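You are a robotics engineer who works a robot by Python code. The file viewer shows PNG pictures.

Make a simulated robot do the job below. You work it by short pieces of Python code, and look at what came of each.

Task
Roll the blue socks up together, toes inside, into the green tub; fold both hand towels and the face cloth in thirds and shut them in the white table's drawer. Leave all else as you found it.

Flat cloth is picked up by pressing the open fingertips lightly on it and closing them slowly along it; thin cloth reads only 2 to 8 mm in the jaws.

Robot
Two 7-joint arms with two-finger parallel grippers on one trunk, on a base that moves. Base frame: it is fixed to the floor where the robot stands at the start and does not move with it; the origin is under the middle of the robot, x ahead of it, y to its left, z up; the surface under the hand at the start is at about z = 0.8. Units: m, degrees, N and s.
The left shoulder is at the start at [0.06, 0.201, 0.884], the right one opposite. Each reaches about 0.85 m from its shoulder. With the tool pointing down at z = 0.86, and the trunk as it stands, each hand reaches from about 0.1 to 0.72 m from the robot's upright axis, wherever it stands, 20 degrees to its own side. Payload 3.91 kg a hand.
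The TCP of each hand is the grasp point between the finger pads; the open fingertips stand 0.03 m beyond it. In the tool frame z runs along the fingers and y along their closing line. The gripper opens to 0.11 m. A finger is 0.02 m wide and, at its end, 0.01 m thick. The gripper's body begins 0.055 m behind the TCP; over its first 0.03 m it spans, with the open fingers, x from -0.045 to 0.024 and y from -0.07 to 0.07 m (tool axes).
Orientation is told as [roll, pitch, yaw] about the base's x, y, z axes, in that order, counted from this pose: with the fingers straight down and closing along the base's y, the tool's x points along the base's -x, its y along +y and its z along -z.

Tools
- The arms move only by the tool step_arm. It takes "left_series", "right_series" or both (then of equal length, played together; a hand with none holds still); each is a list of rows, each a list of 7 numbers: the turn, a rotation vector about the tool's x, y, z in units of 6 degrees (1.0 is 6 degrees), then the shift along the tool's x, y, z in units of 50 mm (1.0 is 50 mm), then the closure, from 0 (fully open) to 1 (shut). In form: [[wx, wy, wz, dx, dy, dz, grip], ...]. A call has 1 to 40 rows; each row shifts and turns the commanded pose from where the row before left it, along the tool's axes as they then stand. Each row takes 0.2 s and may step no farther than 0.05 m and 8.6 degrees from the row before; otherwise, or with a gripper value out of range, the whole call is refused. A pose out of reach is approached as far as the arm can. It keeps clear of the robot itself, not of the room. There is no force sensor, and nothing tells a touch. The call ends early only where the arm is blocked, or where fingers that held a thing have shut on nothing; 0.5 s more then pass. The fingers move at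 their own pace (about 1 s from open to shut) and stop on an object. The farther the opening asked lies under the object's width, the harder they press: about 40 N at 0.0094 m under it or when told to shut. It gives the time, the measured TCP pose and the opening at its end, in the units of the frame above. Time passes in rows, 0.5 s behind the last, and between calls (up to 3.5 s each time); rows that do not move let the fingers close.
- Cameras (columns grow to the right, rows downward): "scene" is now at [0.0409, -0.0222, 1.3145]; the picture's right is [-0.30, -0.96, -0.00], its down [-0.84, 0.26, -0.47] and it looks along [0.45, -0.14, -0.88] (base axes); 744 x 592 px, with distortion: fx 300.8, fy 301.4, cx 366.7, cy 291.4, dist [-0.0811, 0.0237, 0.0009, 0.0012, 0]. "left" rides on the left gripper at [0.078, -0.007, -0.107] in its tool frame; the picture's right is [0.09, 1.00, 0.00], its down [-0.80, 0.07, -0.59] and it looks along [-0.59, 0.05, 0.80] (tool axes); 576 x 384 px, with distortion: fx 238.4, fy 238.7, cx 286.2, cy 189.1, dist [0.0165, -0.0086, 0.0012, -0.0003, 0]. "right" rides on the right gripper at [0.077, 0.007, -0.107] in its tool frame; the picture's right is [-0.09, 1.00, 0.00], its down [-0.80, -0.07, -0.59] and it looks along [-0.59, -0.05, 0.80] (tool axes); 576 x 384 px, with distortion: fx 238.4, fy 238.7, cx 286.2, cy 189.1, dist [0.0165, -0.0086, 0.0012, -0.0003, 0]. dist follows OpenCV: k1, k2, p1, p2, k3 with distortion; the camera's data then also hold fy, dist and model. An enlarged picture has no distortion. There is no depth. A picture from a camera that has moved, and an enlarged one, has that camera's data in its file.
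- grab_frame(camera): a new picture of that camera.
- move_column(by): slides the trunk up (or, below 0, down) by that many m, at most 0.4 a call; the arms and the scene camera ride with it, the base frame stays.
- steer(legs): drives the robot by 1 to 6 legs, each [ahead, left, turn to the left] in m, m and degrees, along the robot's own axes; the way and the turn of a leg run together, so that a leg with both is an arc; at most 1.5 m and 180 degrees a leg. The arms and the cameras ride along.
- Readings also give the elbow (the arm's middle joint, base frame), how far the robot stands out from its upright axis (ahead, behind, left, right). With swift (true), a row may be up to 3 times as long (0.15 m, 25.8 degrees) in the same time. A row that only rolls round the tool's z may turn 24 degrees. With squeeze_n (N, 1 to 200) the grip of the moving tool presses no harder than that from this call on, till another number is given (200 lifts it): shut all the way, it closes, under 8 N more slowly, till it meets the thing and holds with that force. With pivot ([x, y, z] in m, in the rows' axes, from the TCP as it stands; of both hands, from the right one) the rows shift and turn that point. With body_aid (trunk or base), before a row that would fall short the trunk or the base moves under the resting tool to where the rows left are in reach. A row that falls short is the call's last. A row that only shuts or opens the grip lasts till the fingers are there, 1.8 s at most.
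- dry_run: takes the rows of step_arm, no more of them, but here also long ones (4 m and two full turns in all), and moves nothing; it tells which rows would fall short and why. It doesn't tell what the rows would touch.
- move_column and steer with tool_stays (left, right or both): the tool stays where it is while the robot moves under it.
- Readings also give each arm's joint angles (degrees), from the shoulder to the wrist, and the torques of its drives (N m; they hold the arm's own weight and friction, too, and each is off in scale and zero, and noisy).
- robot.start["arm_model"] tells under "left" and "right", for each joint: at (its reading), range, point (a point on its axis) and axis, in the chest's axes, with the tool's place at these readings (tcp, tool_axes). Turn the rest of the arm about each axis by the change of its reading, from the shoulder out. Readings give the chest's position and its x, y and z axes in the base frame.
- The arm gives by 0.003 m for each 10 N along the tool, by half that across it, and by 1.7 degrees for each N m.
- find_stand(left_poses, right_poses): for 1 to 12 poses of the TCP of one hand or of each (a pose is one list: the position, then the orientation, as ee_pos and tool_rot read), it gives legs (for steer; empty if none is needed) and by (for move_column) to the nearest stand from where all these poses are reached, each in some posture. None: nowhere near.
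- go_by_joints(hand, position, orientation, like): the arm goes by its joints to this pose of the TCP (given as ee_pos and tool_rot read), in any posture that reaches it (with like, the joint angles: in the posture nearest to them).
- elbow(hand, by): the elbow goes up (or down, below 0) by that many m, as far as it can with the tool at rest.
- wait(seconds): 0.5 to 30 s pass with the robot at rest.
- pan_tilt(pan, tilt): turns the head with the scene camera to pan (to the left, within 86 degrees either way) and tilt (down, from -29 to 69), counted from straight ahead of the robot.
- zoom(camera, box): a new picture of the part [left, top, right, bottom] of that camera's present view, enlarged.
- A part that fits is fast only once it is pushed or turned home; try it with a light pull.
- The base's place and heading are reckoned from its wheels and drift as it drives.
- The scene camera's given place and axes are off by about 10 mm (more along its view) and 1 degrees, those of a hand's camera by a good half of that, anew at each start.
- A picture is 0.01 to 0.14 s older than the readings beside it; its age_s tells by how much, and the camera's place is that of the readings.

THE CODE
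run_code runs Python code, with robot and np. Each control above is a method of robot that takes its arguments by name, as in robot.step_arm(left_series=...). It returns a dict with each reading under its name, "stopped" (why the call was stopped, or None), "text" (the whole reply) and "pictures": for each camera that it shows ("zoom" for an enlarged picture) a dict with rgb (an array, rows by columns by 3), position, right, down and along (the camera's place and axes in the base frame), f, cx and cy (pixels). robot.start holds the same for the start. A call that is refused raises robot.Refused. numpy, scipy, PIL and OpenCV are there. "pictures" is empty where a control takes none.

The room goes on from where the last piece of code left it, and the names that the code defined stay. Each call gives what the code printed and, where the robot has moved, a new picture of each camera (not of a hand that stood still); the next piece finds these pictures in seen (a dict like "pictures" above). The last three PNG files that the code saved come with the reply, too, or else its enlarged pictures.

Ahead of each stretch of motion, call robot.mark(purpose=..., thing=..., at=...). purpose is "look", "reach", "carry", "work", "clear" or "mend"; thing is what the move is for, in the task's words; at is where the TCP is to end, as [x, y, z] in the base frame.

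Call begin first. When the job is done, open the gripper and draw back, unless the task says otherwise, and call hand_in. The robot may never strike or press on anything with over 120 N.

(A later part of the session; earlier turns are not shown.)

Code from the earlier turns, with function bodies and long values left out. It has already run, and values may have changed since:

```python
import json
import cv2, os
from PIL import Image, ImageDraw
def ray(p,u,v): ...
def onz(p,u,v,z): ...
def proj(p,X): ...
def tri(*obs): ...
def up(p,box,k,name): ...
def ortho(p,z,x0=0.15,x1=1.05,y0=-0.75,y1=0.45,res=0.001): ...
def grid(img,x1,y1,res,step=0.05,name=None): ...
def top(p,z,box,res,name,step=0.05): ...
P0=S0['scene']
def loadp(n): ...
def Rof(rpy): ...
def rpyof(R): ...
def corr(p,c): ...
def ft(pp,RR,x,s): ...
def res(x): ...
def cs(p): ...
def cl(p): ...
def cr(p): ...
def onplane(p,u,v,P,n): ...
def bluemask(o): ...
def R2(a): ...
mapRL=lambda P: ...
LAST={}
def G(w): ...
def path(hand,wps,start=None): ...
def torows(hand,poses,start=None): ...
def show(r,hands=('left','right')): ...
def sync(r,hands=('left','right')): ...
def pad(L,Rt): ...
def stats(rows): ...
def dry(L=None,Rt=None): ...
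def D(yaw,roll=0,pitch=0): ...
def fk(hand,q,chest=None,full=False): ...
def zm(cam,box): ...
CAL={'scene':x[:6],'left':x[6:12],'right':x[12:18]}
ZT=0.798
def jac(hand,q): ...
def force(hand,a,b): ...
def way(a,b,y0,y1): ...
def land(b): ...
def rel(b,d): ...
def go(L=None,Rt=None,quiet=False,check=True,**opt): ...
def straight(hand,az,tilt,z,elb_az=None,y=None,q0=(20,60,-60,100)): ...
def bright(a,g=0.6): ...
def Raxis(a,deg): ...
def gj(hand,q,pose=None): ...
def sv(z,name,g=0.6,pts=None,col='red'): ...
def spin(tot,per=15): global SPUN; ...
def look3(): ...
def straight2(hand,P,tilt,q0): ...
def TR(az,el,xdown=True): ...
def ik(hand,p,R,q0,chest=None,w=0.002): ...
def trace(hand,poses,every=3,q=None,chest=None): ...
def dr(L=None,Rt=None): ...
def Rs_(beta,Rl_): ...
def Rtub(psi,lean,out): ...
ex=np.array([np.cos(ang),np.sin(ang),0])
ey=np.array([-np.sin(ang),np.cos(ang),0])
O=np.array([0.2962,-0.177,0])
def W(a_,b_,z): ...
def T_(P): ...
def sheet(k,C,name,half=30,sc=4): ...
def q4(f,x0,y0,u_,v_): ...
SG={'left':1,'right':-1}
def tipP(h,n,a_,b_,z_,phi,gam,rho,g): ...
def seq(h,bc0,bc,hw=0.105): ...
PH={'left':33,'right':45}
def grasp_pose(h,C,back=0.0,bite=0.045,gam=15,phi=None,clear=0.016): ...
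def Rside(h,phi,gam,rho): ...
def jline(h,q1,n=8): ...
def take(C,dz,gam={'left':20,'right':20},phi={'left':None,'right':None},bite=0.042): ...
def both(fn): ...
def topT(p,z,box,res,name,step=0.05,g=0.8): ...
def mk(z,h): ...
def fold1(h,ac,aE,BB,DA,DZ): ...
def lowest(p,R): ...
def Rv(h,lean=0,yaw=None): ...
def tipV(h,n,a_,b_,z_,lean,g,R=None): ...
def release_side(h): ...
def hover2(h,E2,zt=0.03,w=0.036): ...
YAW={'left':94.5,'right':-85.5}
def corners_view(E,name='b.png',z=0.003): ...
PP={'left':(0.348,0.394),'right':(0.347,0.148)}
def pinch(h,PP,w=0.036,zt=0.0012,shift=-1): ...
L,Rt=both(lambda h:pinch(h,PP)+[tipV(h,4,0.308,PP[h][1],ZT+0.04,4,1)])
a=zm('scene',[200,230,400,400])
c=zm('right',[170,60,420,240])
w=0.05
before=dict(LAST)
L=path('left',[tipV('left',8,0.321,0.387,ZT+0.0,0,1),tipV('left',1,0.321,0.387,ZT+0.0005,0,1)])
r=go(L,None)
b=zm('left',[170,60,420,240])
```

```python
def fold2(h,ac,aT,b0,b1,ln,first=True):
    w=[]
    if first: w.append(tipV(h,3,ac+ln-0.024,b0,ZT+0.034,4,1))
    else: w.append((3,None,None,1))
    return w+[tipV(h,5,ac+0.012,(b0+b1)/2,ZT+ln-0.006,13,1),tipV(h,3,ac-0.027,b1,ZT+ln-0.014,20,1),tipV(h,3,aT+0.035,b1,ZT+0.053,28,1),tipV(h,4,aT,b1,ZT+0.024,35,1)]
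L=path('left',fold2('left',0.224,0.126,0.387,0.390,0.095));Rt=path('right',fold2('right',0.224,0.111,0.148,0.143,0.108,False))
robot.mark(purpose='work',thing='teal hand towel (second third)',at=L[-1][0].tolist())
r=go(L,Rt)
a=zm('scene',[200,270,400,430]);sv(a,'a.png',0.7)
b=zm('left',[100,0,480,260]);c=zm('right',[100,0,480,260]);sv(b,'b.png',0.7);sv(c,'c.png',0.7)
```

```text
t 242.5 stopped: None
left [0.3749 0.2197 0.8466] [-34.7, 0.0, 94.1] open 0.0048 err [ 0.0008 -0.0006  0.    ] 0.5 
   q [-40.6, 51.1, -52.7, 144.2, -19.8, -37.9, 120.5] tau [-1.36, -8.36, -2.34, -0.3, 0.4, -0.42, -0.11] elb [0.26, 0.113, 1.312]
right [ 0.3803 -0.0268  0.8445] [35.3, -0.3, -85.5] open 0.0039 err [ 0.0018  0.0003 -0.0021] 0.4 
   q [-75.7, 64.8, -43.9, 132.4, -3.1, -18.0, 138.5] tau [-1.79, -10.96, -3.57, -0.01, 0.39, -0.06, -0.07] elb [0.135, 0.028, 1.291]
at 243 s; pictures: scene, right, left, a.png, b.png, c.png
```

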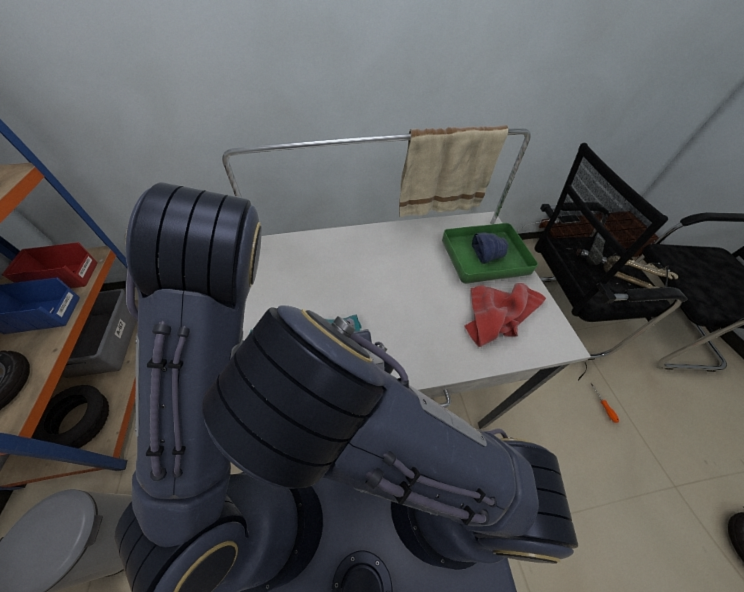

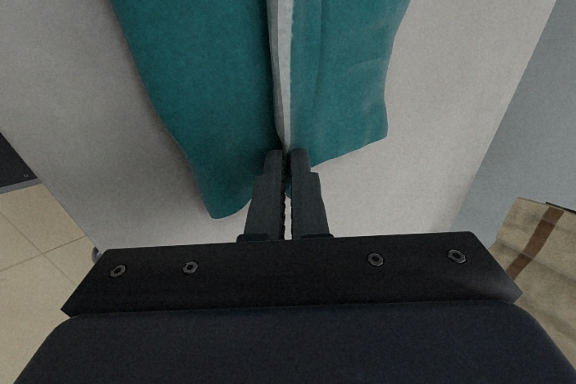

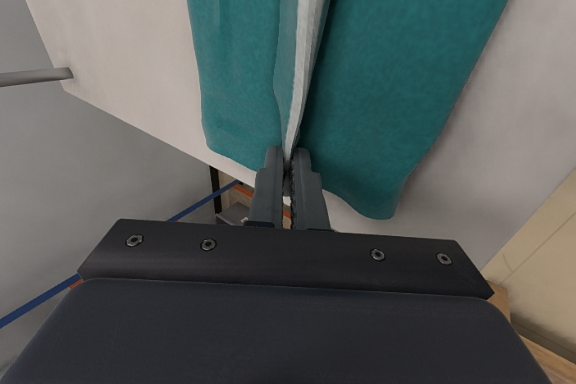

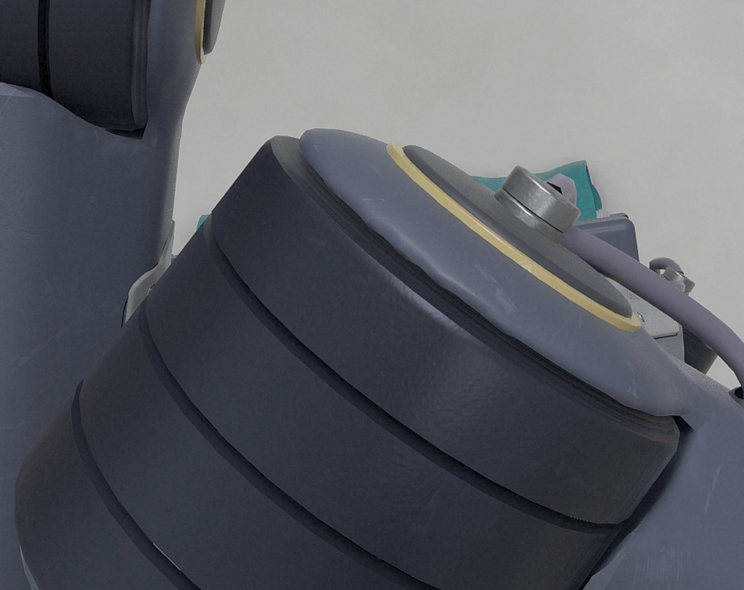

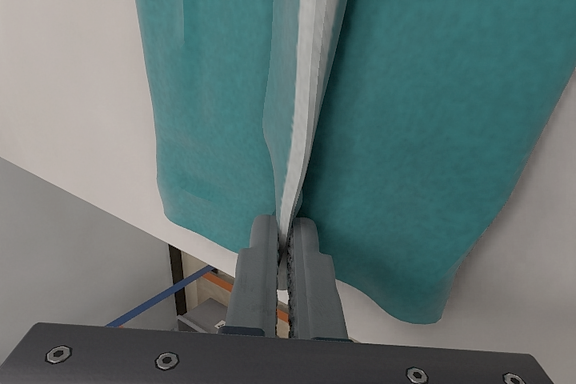

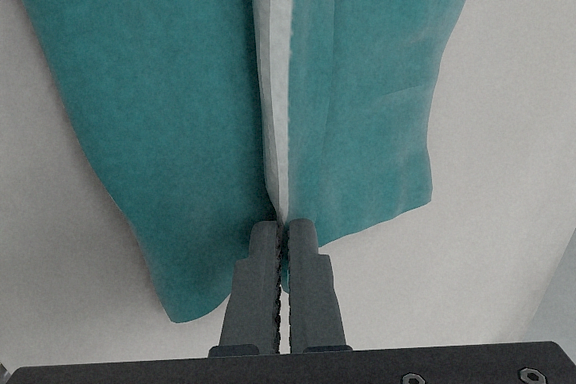

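```python
def rel2(h,aT,b_):
    return [tipV(h,3,aT+0.013,b_,ZT+0.032,33,G(0.036)),tipV(h,5,aT-0.022,b_,ZT+0.034,17,G(0.04)),tipV(h,3,aT-0.03,b_,ZT+0.06,8,G(0.04))]
L=path('left',rel2('left',0.126,0.390));Rt=path('right',rel2('right',0.111,0.143))
robot.mark(purpose='clear',thing='teal hand towel',at=L[-1][0].tolist())
r=go(L,Rt)
b=zm('left',[100,0,480,260]);c=zm('right',[100,0,480,260]);sv(b,'b.png',0.7);sv(c,'c.png',0.7)
```

```text
t 245.1 stopped: None
left [0.3573 0.2197 0.888 ] [-8.0, 0.1, 94.4] open 0.0395 err [0.0002 0.0007 0.0003] 0.1 
   q [-20.5, 22.4, -23.9, 131.0, -30.9, 22.5, 119.9] tau [-1.71, -6.16, 0.74, -3.15, 0.03, -0.23, -0.18] elb [0.18, 0.266, 1.363]
right [ 0.3631 -0.028   0.8861] [8.4, -0.2, -85.5] open 0.0409 err [ 0.0015  0.0004 -0.0016] 0.4 
   q [-53.8, 41.3, -25.8, 120.5, -10.1, 25.1, 126.6] tau [-2.85, -9.95, 0.02, -3.1, 0.08, -0.03, -0.11] elb [0.192, -0.119, 1.354]
at 245 s; pictures: scene, right, left, b.png, c.png
```

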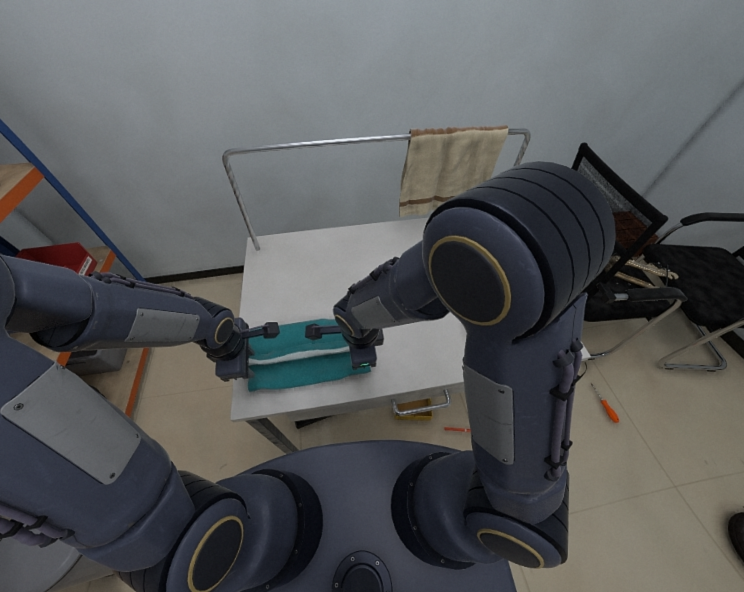

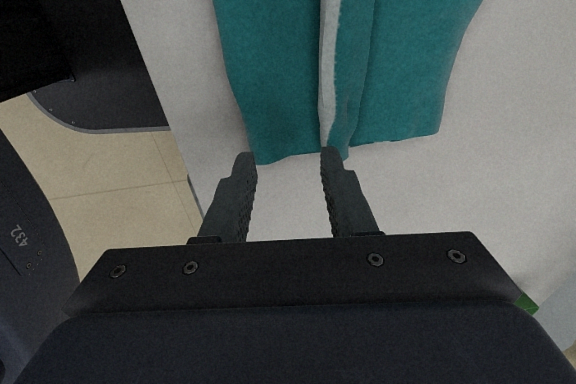

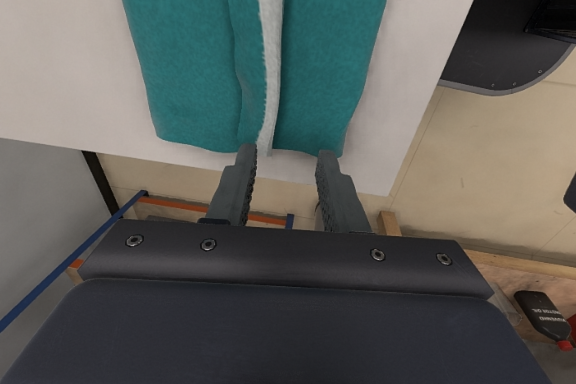

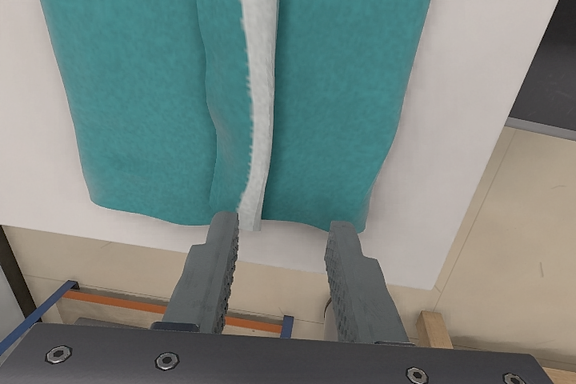

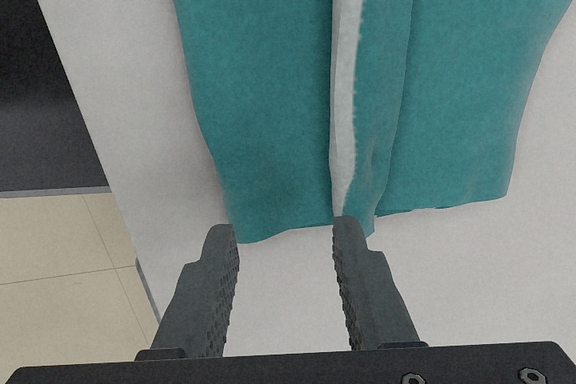

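```python
def views(z,box,res,name,cams=('left','right','scene'),step=0.02,zb=None):
    ims=[]
    for h in cams:
        p=corr(robot.grab_frame(camera=h)['pictures'][h],CAL[h]) if h!='scene' else zm('scene',zb or [200,270,400,430])
        ims.append(np.array(topT(p,z,box,res,None,step=step)))
    Image.fromarray(np.vstack(ims)).save(name)
views(ZT+0.017,(0.02,0.26,0.08,0.46),0.0005,'a.png')
Lp=cl(seen['left']);Rp=cr(seen['right'])
```

```text
at 245 s; pictures: a.png
```

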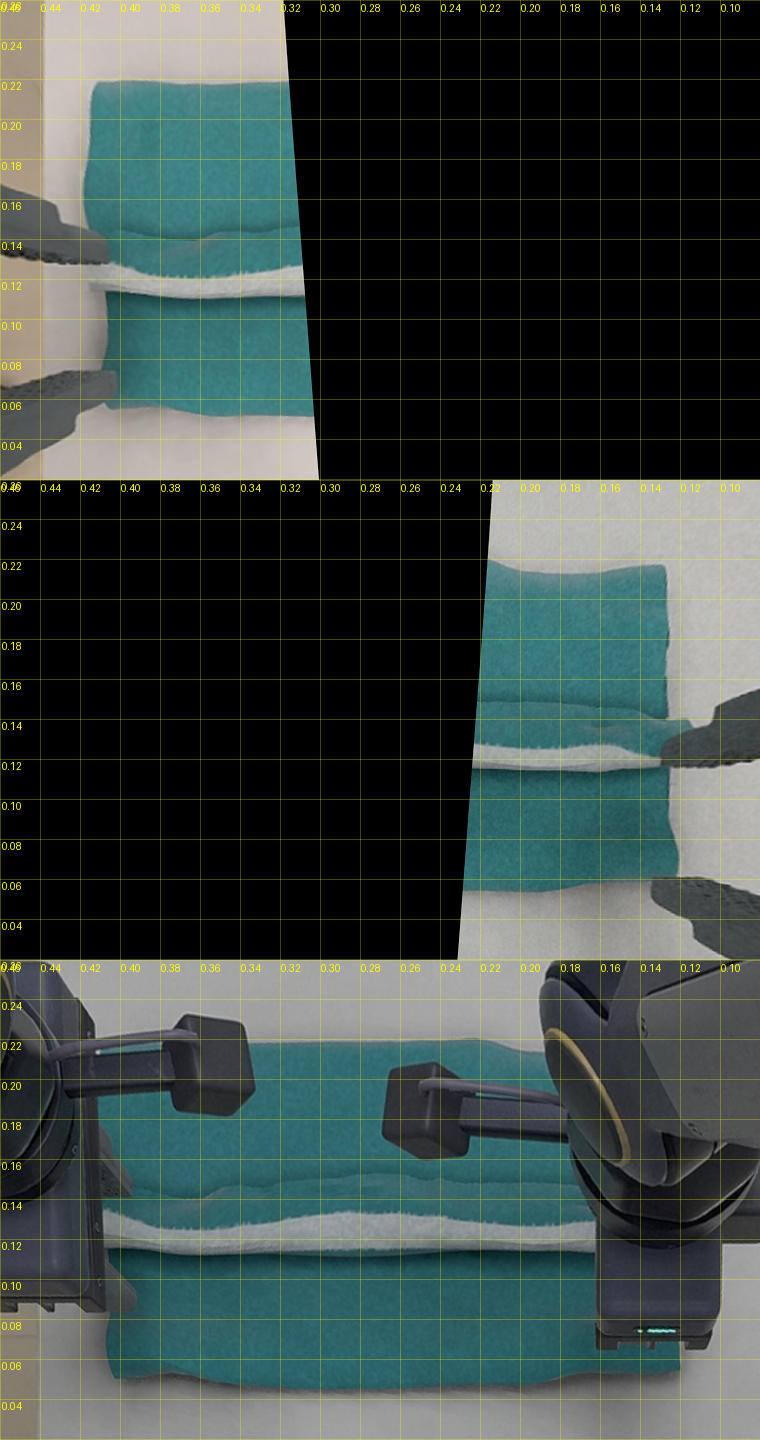

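```python
b=zm('left',[215,110,311,174]);c=zm('right',[290,110,386,174]);a=zm('scene',[235,310,359,400])
sv(a,'a.png',0.6);sv(b,'b.png',0.6);sv(c,'c.png',0.6)
# height of the stripe's far border, by matching the hand pictures with the head picture
def border(p,z,b_):
    aa=np.arange(0.09,0.16,0.00025);uv=proj(p,[W(x,b_,z) for x in aa]).astype(np.float32)
    px=cv2.remap(p['rgb'],uv[:,0][None],uv[:,1][None],cv2.INTER_LINEAR)[0].astype(float);red=px[:,0]/px[:,1]
    k=np.where(red>0.75)[0];return (aa[k[0]],aa[k[-1]]) if len(k) else None
for z in(0.012,0.018,0.024,0.03):
    print(z,[(b_,np.round(border(Lp if b_>0.27 else Rp,ZT+z,b_),4).tolist(),np.round(border(a,ZT+z,b_),4).tolist()) for b_ in(0.36,0.33,0.2)])
```

```text
0.012 [(0.36, [0.1118, 0.1223], [0.1153, 0.128]), (0.33, [0.113, 0.1253], [0.1165, 0.1305]), (0.2, [0.1165, 0.1275], [0.1175, 0.1293])]
0.018 [(0.36, [0.1108, 0.121], [0.1123, 0.1245]), (0.33, [0.112, 0.124], [0.1135, 0.1275]), (0.2, [0.115, 0.1255], [0.1145, 0.1263])]
0.024 [(0.36, [0.11, 0.12], [0.1093, 0.1213]), (0.33, [0.111, 0.1225], [0.1105, 0.1243]), (0.2, [0.1135, 0.1238], [0.1115, 0.1233])]
0.03 [(0.36, [0.109, 0.1185], [0.1065, 0.1183]), (0.33, [0.11, 0.1213], [0.1075, 0.121]), (0.2, [0.112, 0.1218], [0.1085, 0.1203])]
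at 245 s; pictures: a.png, b.png, c.png
```

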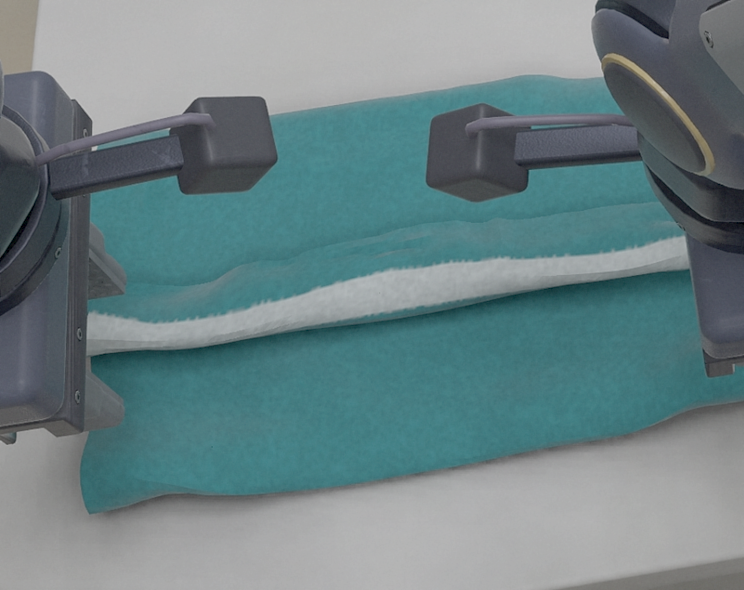

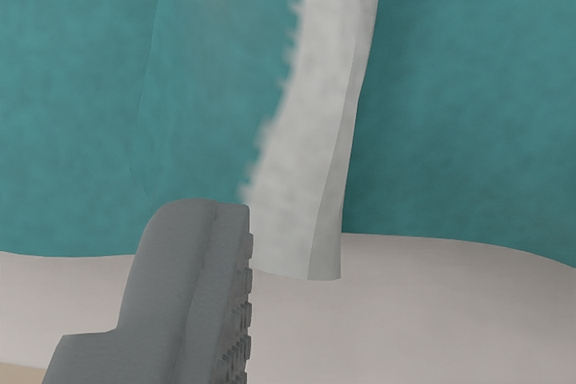

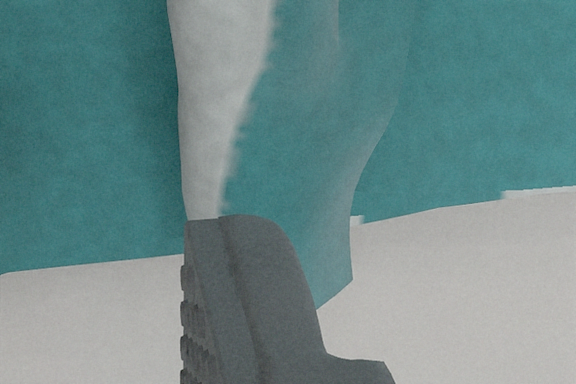

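```python
RV0=D(4.5)
BS={'left':0.352,'right':0.182}
def sweep(h,BS,a0,a1,zt,w=0.06):
    return [tipV(h,11,a0+0.005,BS[h],ZT+0.045,0,G(w),RV0),tipV(h,3,a0,BS[h],ZT+zt,0,G(w),RV0),tipV(h,10,a1,BS[h],ZT+zt,0,G(w),RV0),tipV(h,3,a1-0.01,BS[h],ZT+0.05,0,G(w),RV0)]
L,Rt=both(lambda h:sweep(h,BS,0.175,0.058,0.0165))
robot.mark(purpose='mend',thing='teal hand towel (hem turned back)',at=L[-1][0].tolist())
r=go(L,Rt)
a=zm('scene',[200,270,400,430]);sv(a,'a.png',0.7)
```

```text
t 250.9 stopped: None
left [0.3168 0.1777 0.8787] [-0.2, 0.2, 4.6] open 0.0605 err [0.0004 0.     0.0007] 0.3 
   q [-5.6, 24.1, 2.0, 133.3, -41.1, 32.2, 48.9] tau [-1.61, -7.13, 1.38, -2.75, 0.07, 0.01, -0.18] elb [0.197, 0.295, 1.348]
right [0.3309 0.0081 0.8758] [-0.2, -0.3, 4.5] open 0.0599 err [ 0.0011 -0.0001 -0.0022] 0.4 
   q [-35.2, 43.1, 2.8, 116.8, -31.2, 36.7, 60.8] tau [-3.22, -11.28, 1.83, -2.77, 0.12, 0.13, -0.1] elb [0.249, -0.161, 1.331]
at 251 s; pictures: scene, right, left, a.png
```

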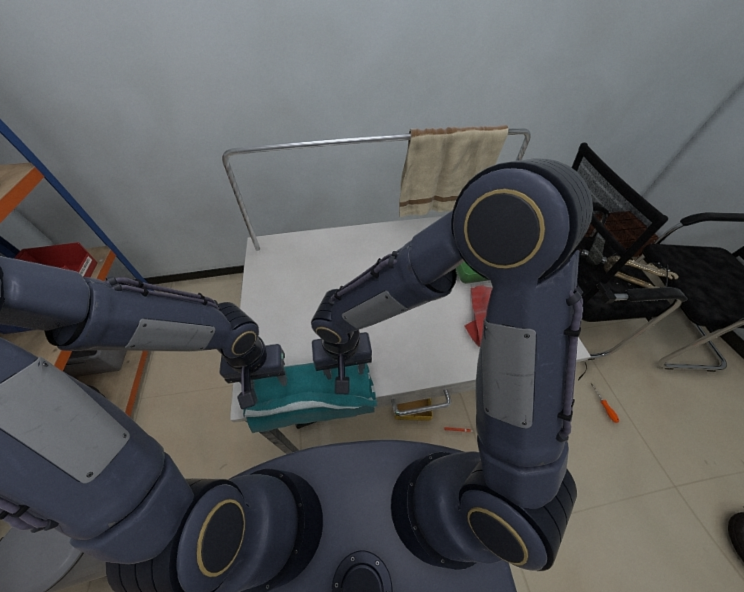

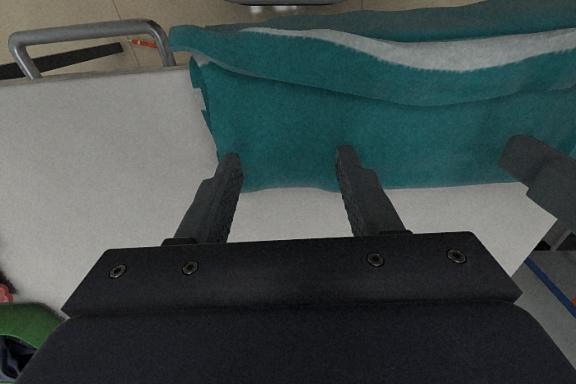

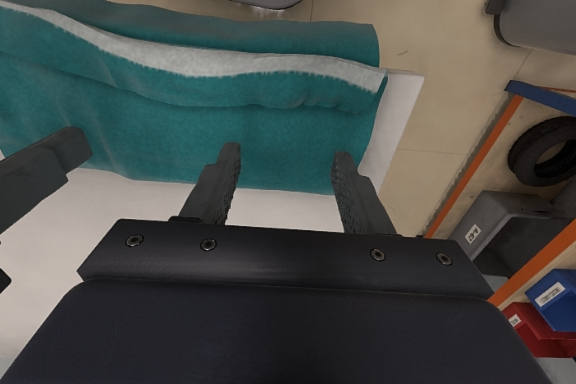

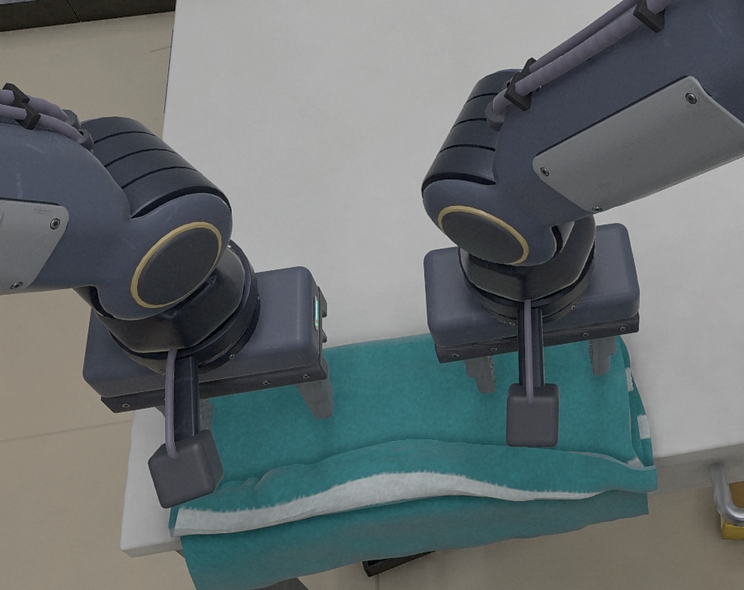

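```python
views(ZT+0.02,(-0.08,0.16,0.08,0.46),0.0005,'a.png',zb=[215,330,415,460])
b=zm('left',[200,0,460,200]);c=zm('right',[130,0,400,200]);sv(b,'b.png',0.6);sv(c,'c.png',0.6)
```

```text
at 252 s; pictures: a.png, b.png, c.png
```

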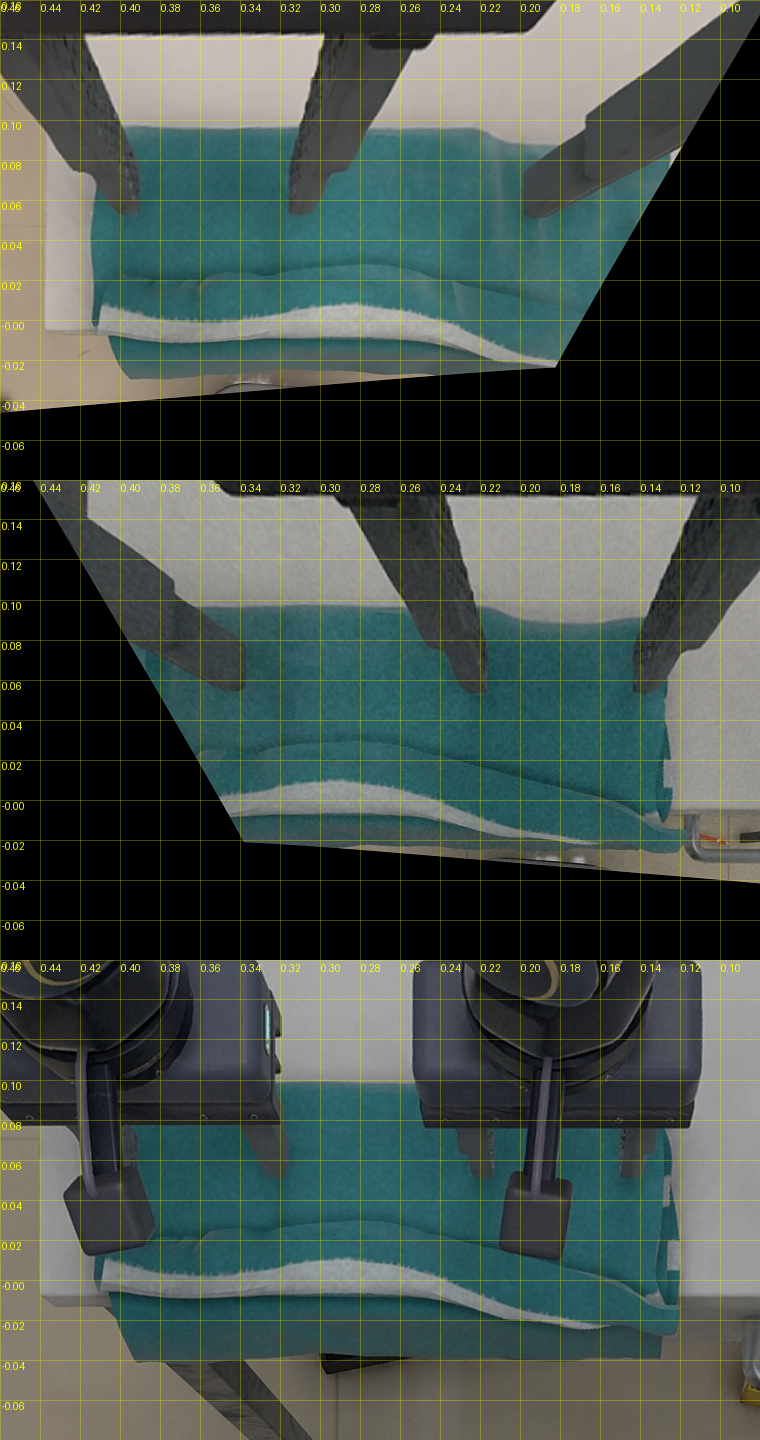

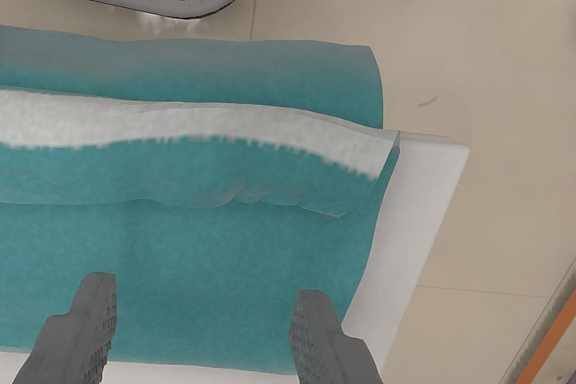

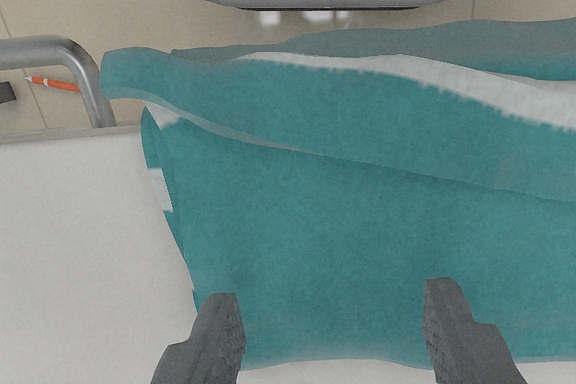

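```python
before=dict(LAST)
def pv(h,n,a_,zt,w=0.06,b_=None): return tipV(h,n,a_,BS[h] if b_ is None else b_,ZT+zt,0,G(w),RV0)
L,Rt=both(lambda h:[pv(h,3,0.068,0.032),pv(h,3,0.068,0.013)])
robot.mark(purpose='mend',thing='teal hand towel (hem turned back)',at=W(0.04,0.352,0.84).tolist())
r=go(L,Rt);print(force('left',before,r),force('right',before,r))
L,Rt=both(lambda h:[pv(h,5,0.038,0.013)])
r=go(L,Rt)
a=zm('scene',[215,330,415,470]);sv(a,'a.png',0.7)
```

```text
t 253.4 stopped: None
left [0.337  0.1792 0.8422] [-0.1, 0.2, 4.6] open 0.0605 err [ 0.0006 -0.0001  0.0012] 0.2 
   q [-6.0, 32.8, -2.4, 129.8, -45.9, 26.4, 51.6] tau [-2.17, -8.61, 1.06, -1.4, 0.08, 0.06, -0.17] elb [0.242, 0.281, 1.327]
right [0.3516 0.0101 0.8409] [-0.1, -0.3, 4.4] open 0.0599 err [ 0.0019  0.0003 -0.0001] 0.3 
   q [-33.8, 49.6, 0.5, 113.3, -33.1, 32.7, 60.0] tau [-3.27, -11.24, 0.87, -1.47, 0.02, 0.21, -0.08] elb [0.274, -0.142, 1.309]
[ 3.7 -1.1 -7.9] [ 1.4  2.5 -0.8]
t 254.7 stopped: None
left [0.308  0.177  0.8423] [-0.1, 0.1, 4.6] open 0.0605 err [0.0015 0.0001 0.0013] 0.2 
   q [-8.6, 31.2, -4.2, 135.4, -50.5, 23.2, 57.9] tau [-2.13, -7.24, 0.77, -0.73, 0.07, -0.03, -0.11] elb [0.233, 0.276, 1.335]
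right [0.322  0.0083 0.8407] [-0.2, -0.5, 4.5] open 0.0599 err [ 0.0022  0.0009 -0.0003] 0.5 
   q [-37.6, 48.3, -0.8, 118.5, -33.5, 29.4, 64.0] tau [-3.48, -10.44, 1.14, -0.4, 0.25, 0.2, -0.03] elb [0.26, -0.134, 1.318]
at 255 s; pictures: scene, right, left, a.png
```

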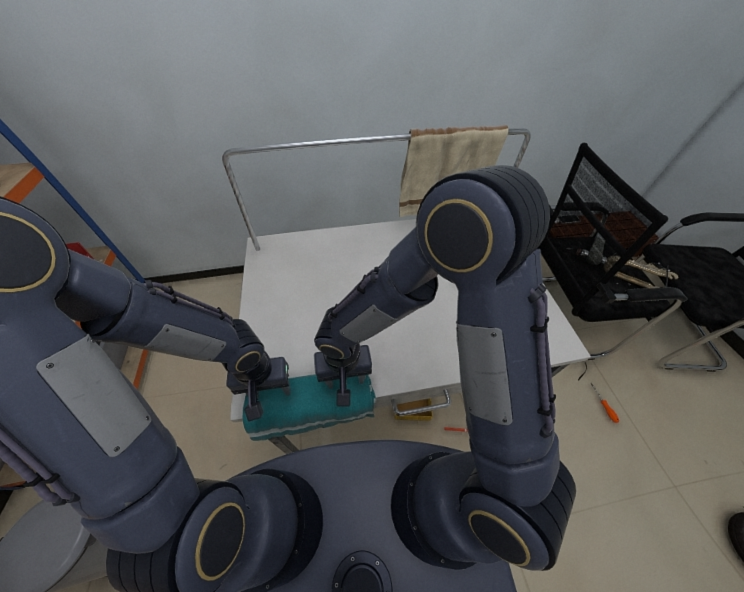

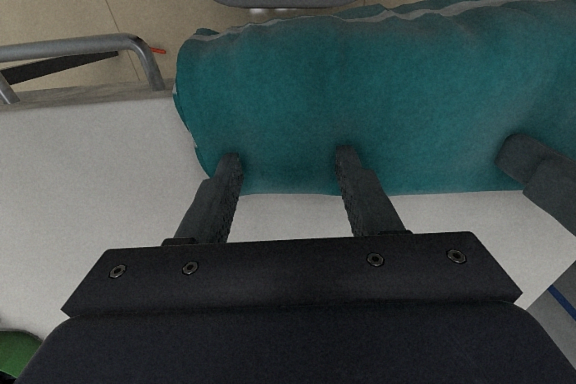

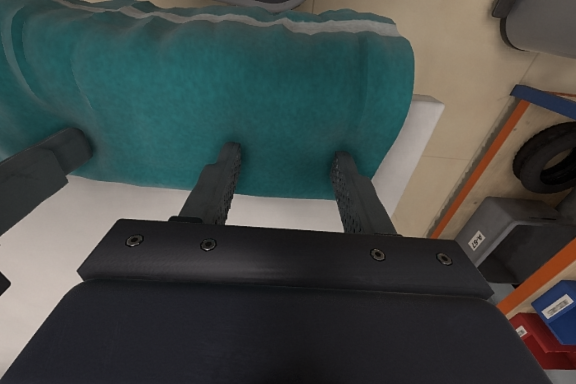

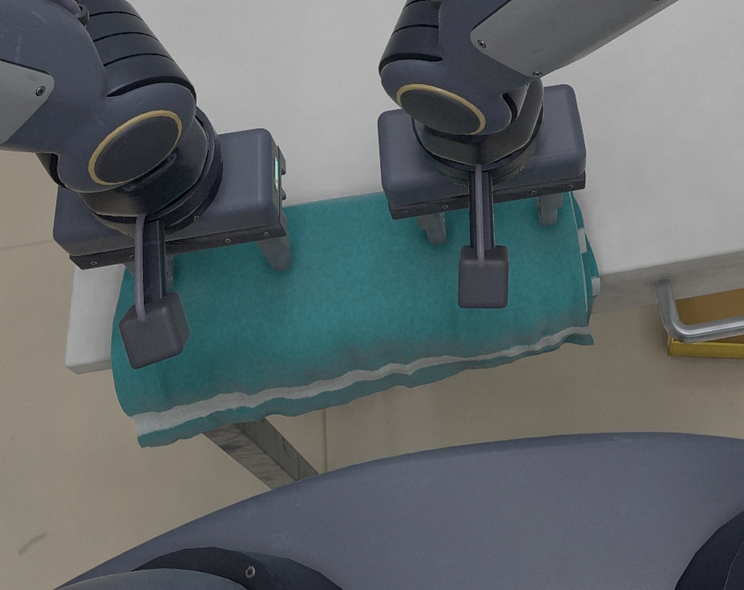

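```python
L,Rt=both(lambda h:[pv(h,1,0.038,0.0105),pv(h,12,0.15,0.0105,b_=BS[h]+0.02),pv(h,3,0.15,0.06,b_=BS[h]+0.02)])
robot.mark(purpose='mend',thing='teal hand towel (back onto the table)',at=L[-1][0].tolist())
r=go(L,Rt)
views(ZT+0.015,(-0.04,0.22,0.10,0.47),0.0005,'a.png',zb=[205,290,405,440])
```

```text
t 258.5 stopped: None
left [0.4172 0.2053 0.8882] [-0.2, 0.2, 4.6] open 0.0605 err [ 0.0006 -0.0003  0.0002] 0.3 
   q [3.5, 30.6, 6.4, 113.3, -35.3, 42.9, 34.3] tau [-2.92, -10.4, 1.94, -3.68, -0.01, -0.01, -0.19] elb [0.232, 0.311, 1.323]
right [0.4312 0.0364 0.8863] [-0.2, -0.3, 4.5] open 0.0599 err [ 0.0013  0.0003 -0.0017] 0.4 
   q [-28.8, 51.0, 5.5, 95.0, -28.9, 48.9, 50.1] tau [-4.27, -14.53, 2.29, -3.83, 0.09, 0.13, -0.09] elb [0.29, -0.155, 1.297]
at 258 s; pictures: scene, right, left, a.png
```

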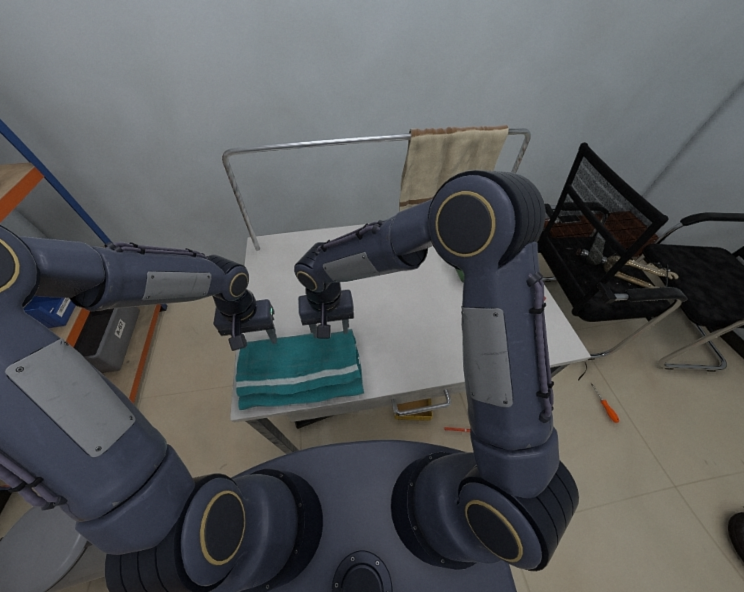

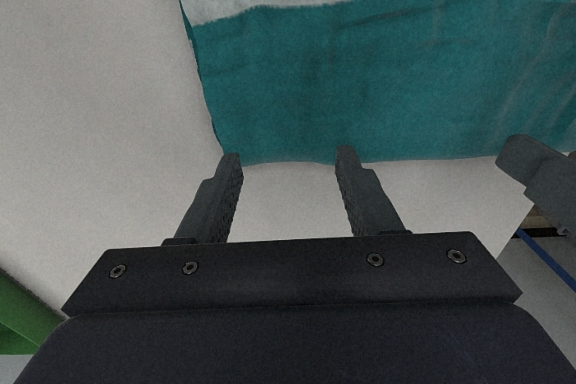

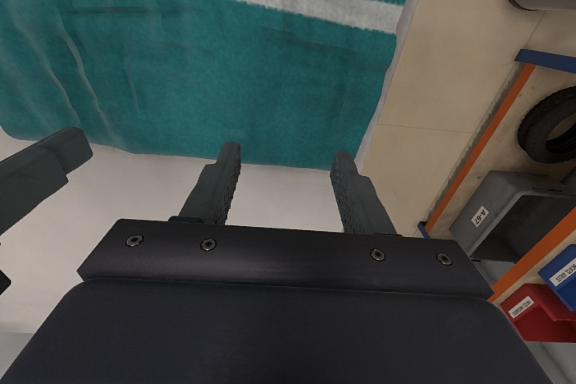

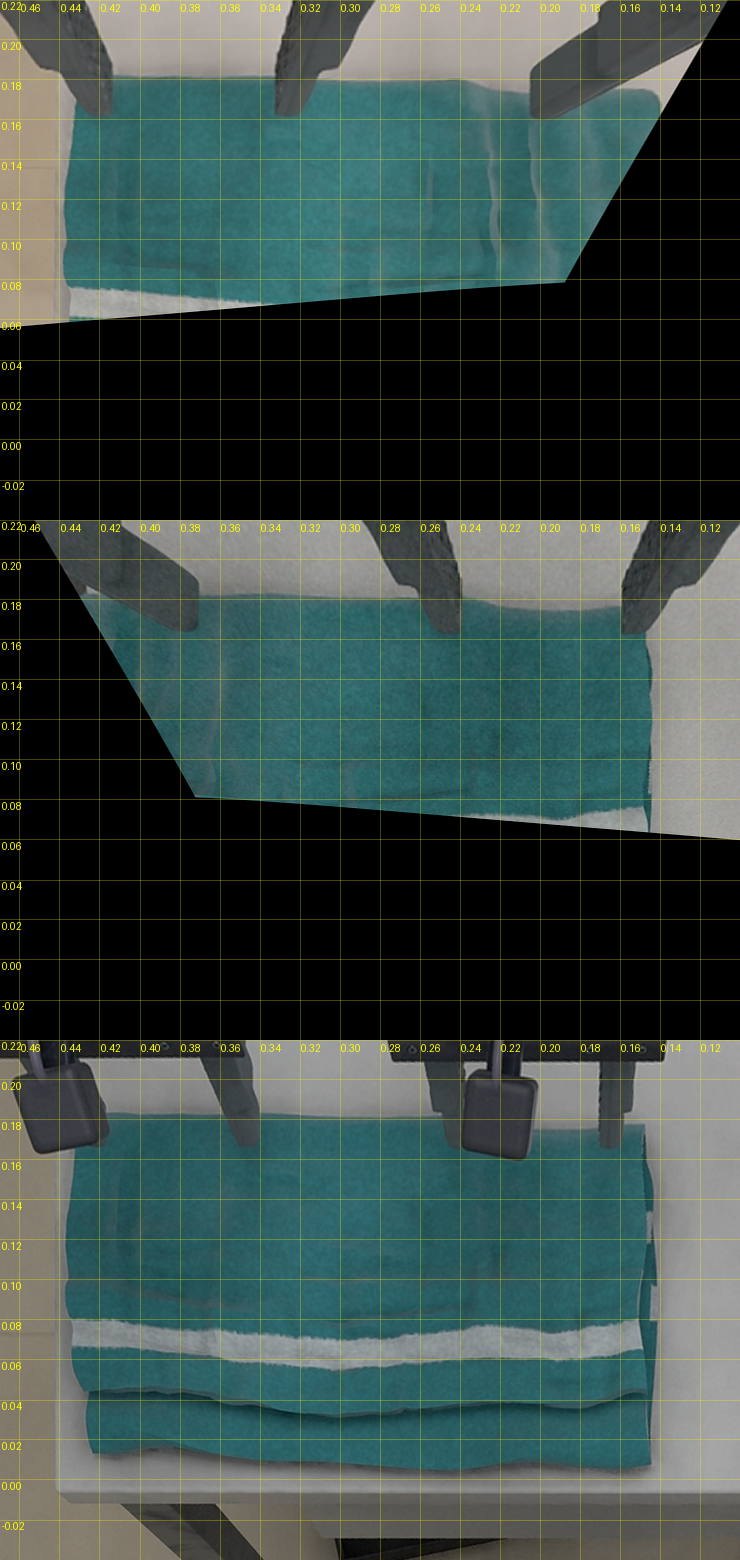

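```python
print(LAST['stands out'])
fl=sorted(f[:-4] for f in os.listdir('pics') if f.endswith('.png') and ('left' in f or 'right' in f) and int(f[:3])>225)
seenpos=set();ts=[]
for f in fl:
    p=loadp(f);key=tuple(np.round(np.r_[p['position'],p['along']],2))
    if key in seenpos: continue
    seenpos.add(key);p=corr(p,CAL['left' if 'left' in f else 'right'])
    C=np.array([0.25,0.2 if 'left' in f else -0.2,0.2]);uv=proj(p,C)[0]
    if (C-p['position'])@p['along']>0.1 and 0<uv[0]<576 and 0<uv[1]<235:
        im=top(p,0.2,(-0.1,0.5,-0.45,0.45),0.002,None,step=0.1);ImageDraw.Draw(im).text((100,280),f+str(p['position'].round(2)),fill='red');ts.append(im)
ts=ts[:9];S=Image.new('RGB',(450*3,300*3))
for i,t in enumerate(ts): S.paste(t,((i%3)*450,(i//3)*300))
S.save('a.png')
topT(cs(seen['scene']),0.0,(-0.9,0.5,-1.1,0.9),0.002,'b.png',step=0.1)
topT(cs(P0),0.0,(-0.9,0.5,-1.1,0.9),0.002,'c.png',step=0.1)
```

```text
[0.48, 0.29, 0.38, 0.3]
at 258 s; pictures: a.png, b.png, c.png
```

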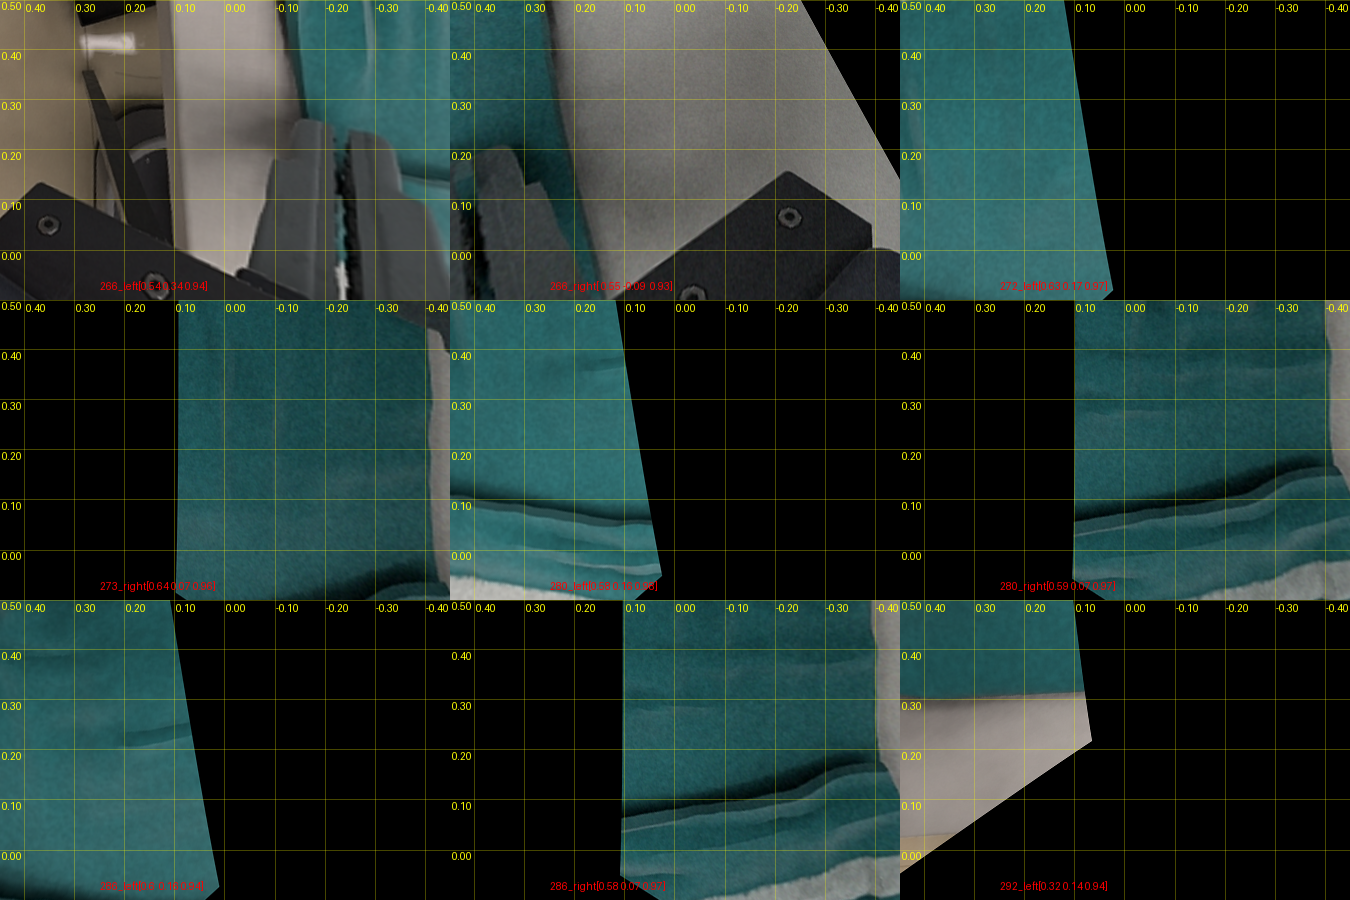

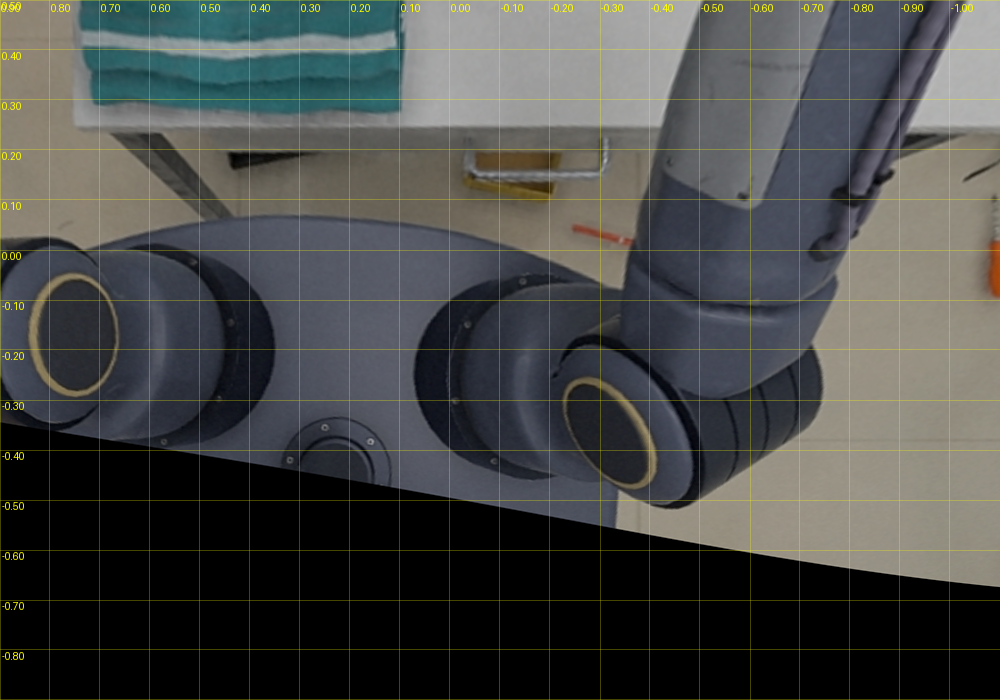

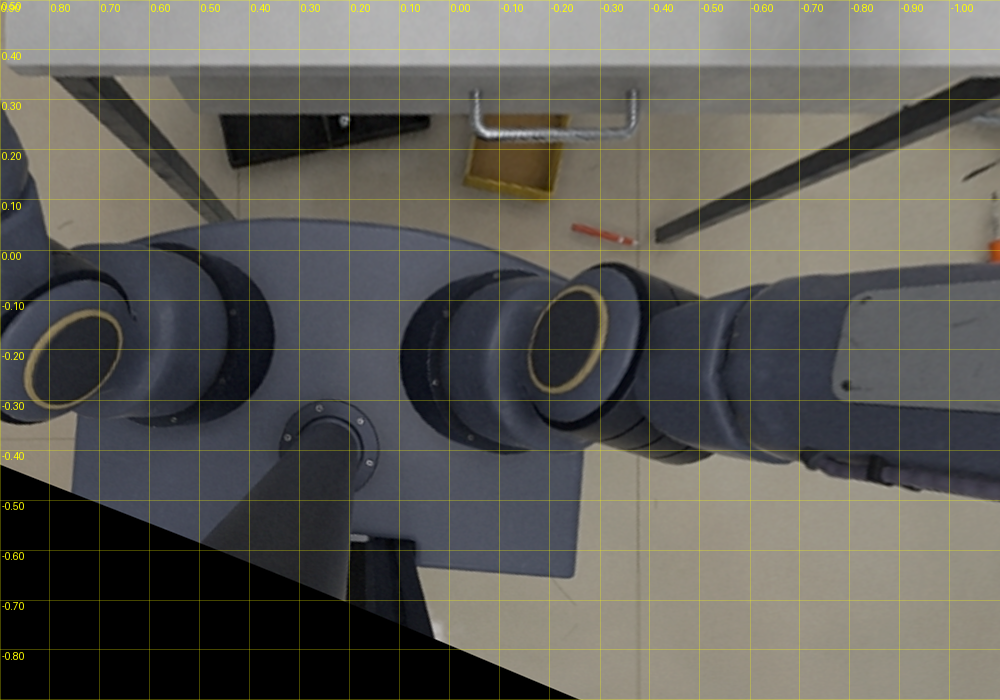

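```python
allp={}
for f in sorted(f[:-4] for f in os.listdir('pics') if f.endswith('.png') and ('left' in f or 'right' in f)):
    j=json.load(open('pics/%s.json'%f));allp.setdefault((f.split('_')[1],tuple(np.round(j['position'],3))),f)
sel=[f for (h,pos),f in allp.items() if 250<=int(f[:3])<=305]
print([(f,json.load(open('pics/%s.json'%f))['position']) for f in sel])
ts=[]
for f in sel:
    p=corr(loadp(f),CAL[f.split('_')[1]])
    if p['position'][0]<0.42:
        im=top(p,0.2,(-0.1,0.5,-0.45,0.45),0.002,None,step=0.1);ImageDraw.Draw(im).text((100,280),f+str(p['position'].round(2)),fill='red');ts.append(im)
ts=ts[:9];S=Image.new('RGB',(450*3,300*3))
for i,t in enumerate(ts): S.paste(t,((i%3)*450,(i//3)*300))
Image.fromarray(bright(S,0.7)).save('a.png')
```

```text
[('251_left', [0.4046, 0.2934, 1.5713]), ('251_right', [0.4398, -0.1944, 1.5705]), ('255_left', [0.3004, 0.3321, 1.1146]), ('255_right', [0.3337, -0.0812, 1.0997]), ('259_left', [0.2817, 0.3527, 1.1986]), ('259_right', [0.3165, -0.0917, 1.184]), ('266_left', [0.5381, 0.3345, 0.935]), ('266_right', [0.5508, -0.0917, 0.936]), ('272_left', [0.6276, 0.1715, 0.965]), ('273_right', [0.6353, 0.0685, 0.9654]), ('280_left', [0.5767, 0.1639, 0.9748]), ('280_right', [0.5859, 0.0716, 0.9743]), ('286_left', [0.5997, 0.1592, 0.9409]), ('286_right', [0.5843, 0.0705, 0.9754]), ('292_left', [0.3244, 0.1399, 0.9385]), ('292_right', [0.3192, 0.0454, 0.936]), ('297_left', [0.3542, 0.1434, 0.995]), ('297_right', [0.3494, 0.048, 0.9932])]
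at 258 s; pictures: a.png
```

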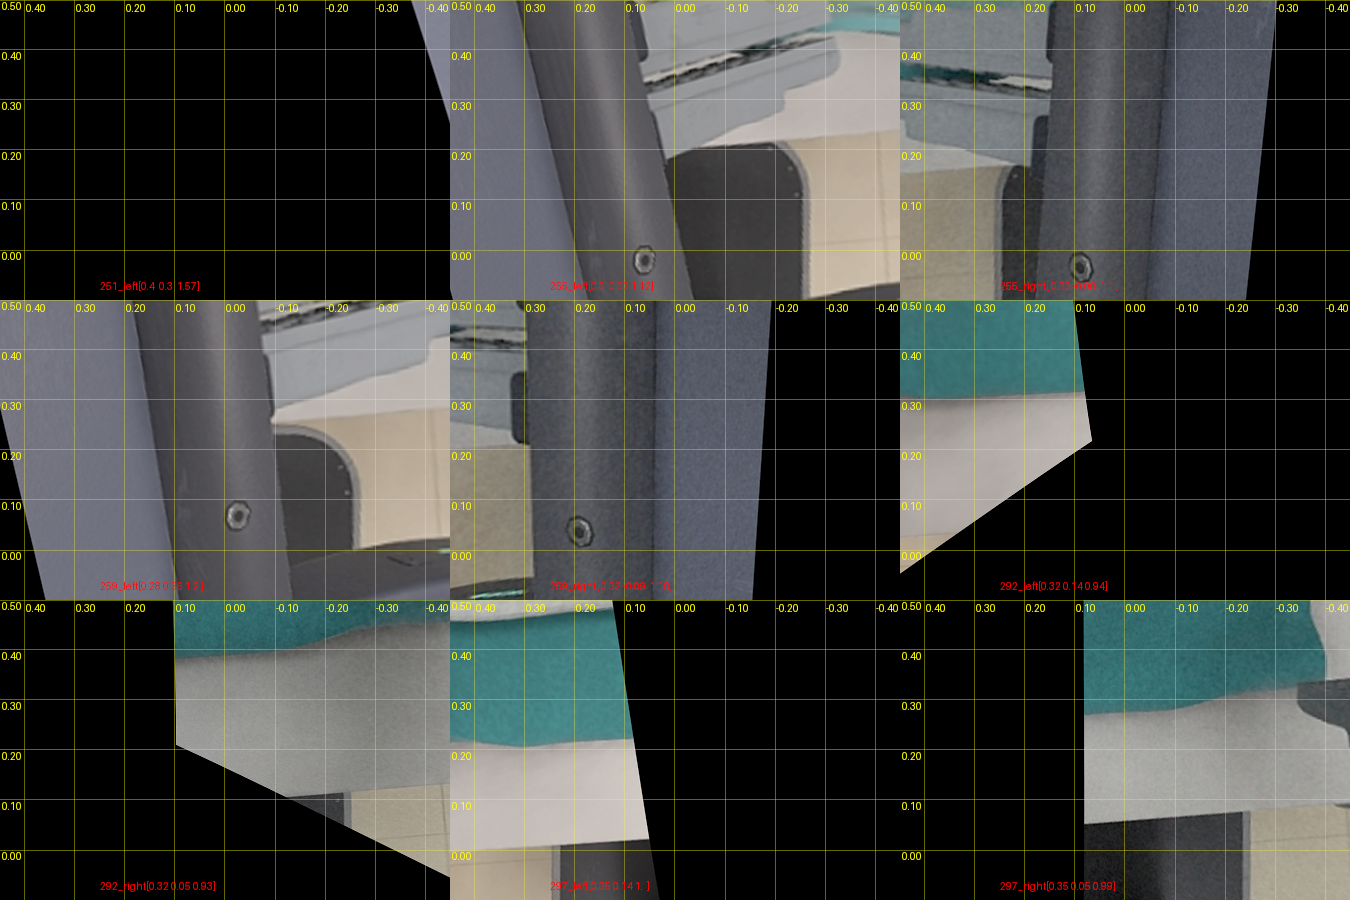

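```python
print(CAL, SG, PH, YAW, RV0, O, ex, ey)
z=zm('scene',[100,100,650,537]); sv(z,'s1.png',0.8)
print(z['rgb'].shape)
```

```text
{'scene': array([ 0.0025, -0.0026,  0.013 , -0.0101,  0.0117, -0.0005]), 'left': array([-0.0002,  0.0012, -0.0027,  0.0021, -0.0093,  0.0009]), 'right': array([ 0.0003, -0.0027,  0.0041,  0.0048, -0.0035, -0.0092])} {'left': 1, 'right': -1} {'left': 33, 'right': 45} {'left': 94.5, 'right': -85.5} [[-0.9969 -0.0785  0.    ]
 [-0.0785  0.9969  0.    ]
 [ 0.      0.     -1.    ]] [ 0.2962 -0.177   0.    ] [0.9969 0.0785 0.    ] [-0.0785  0.9969  0.    ]
(590, 744, 3)
at 258 s; pictures: s1.png
```

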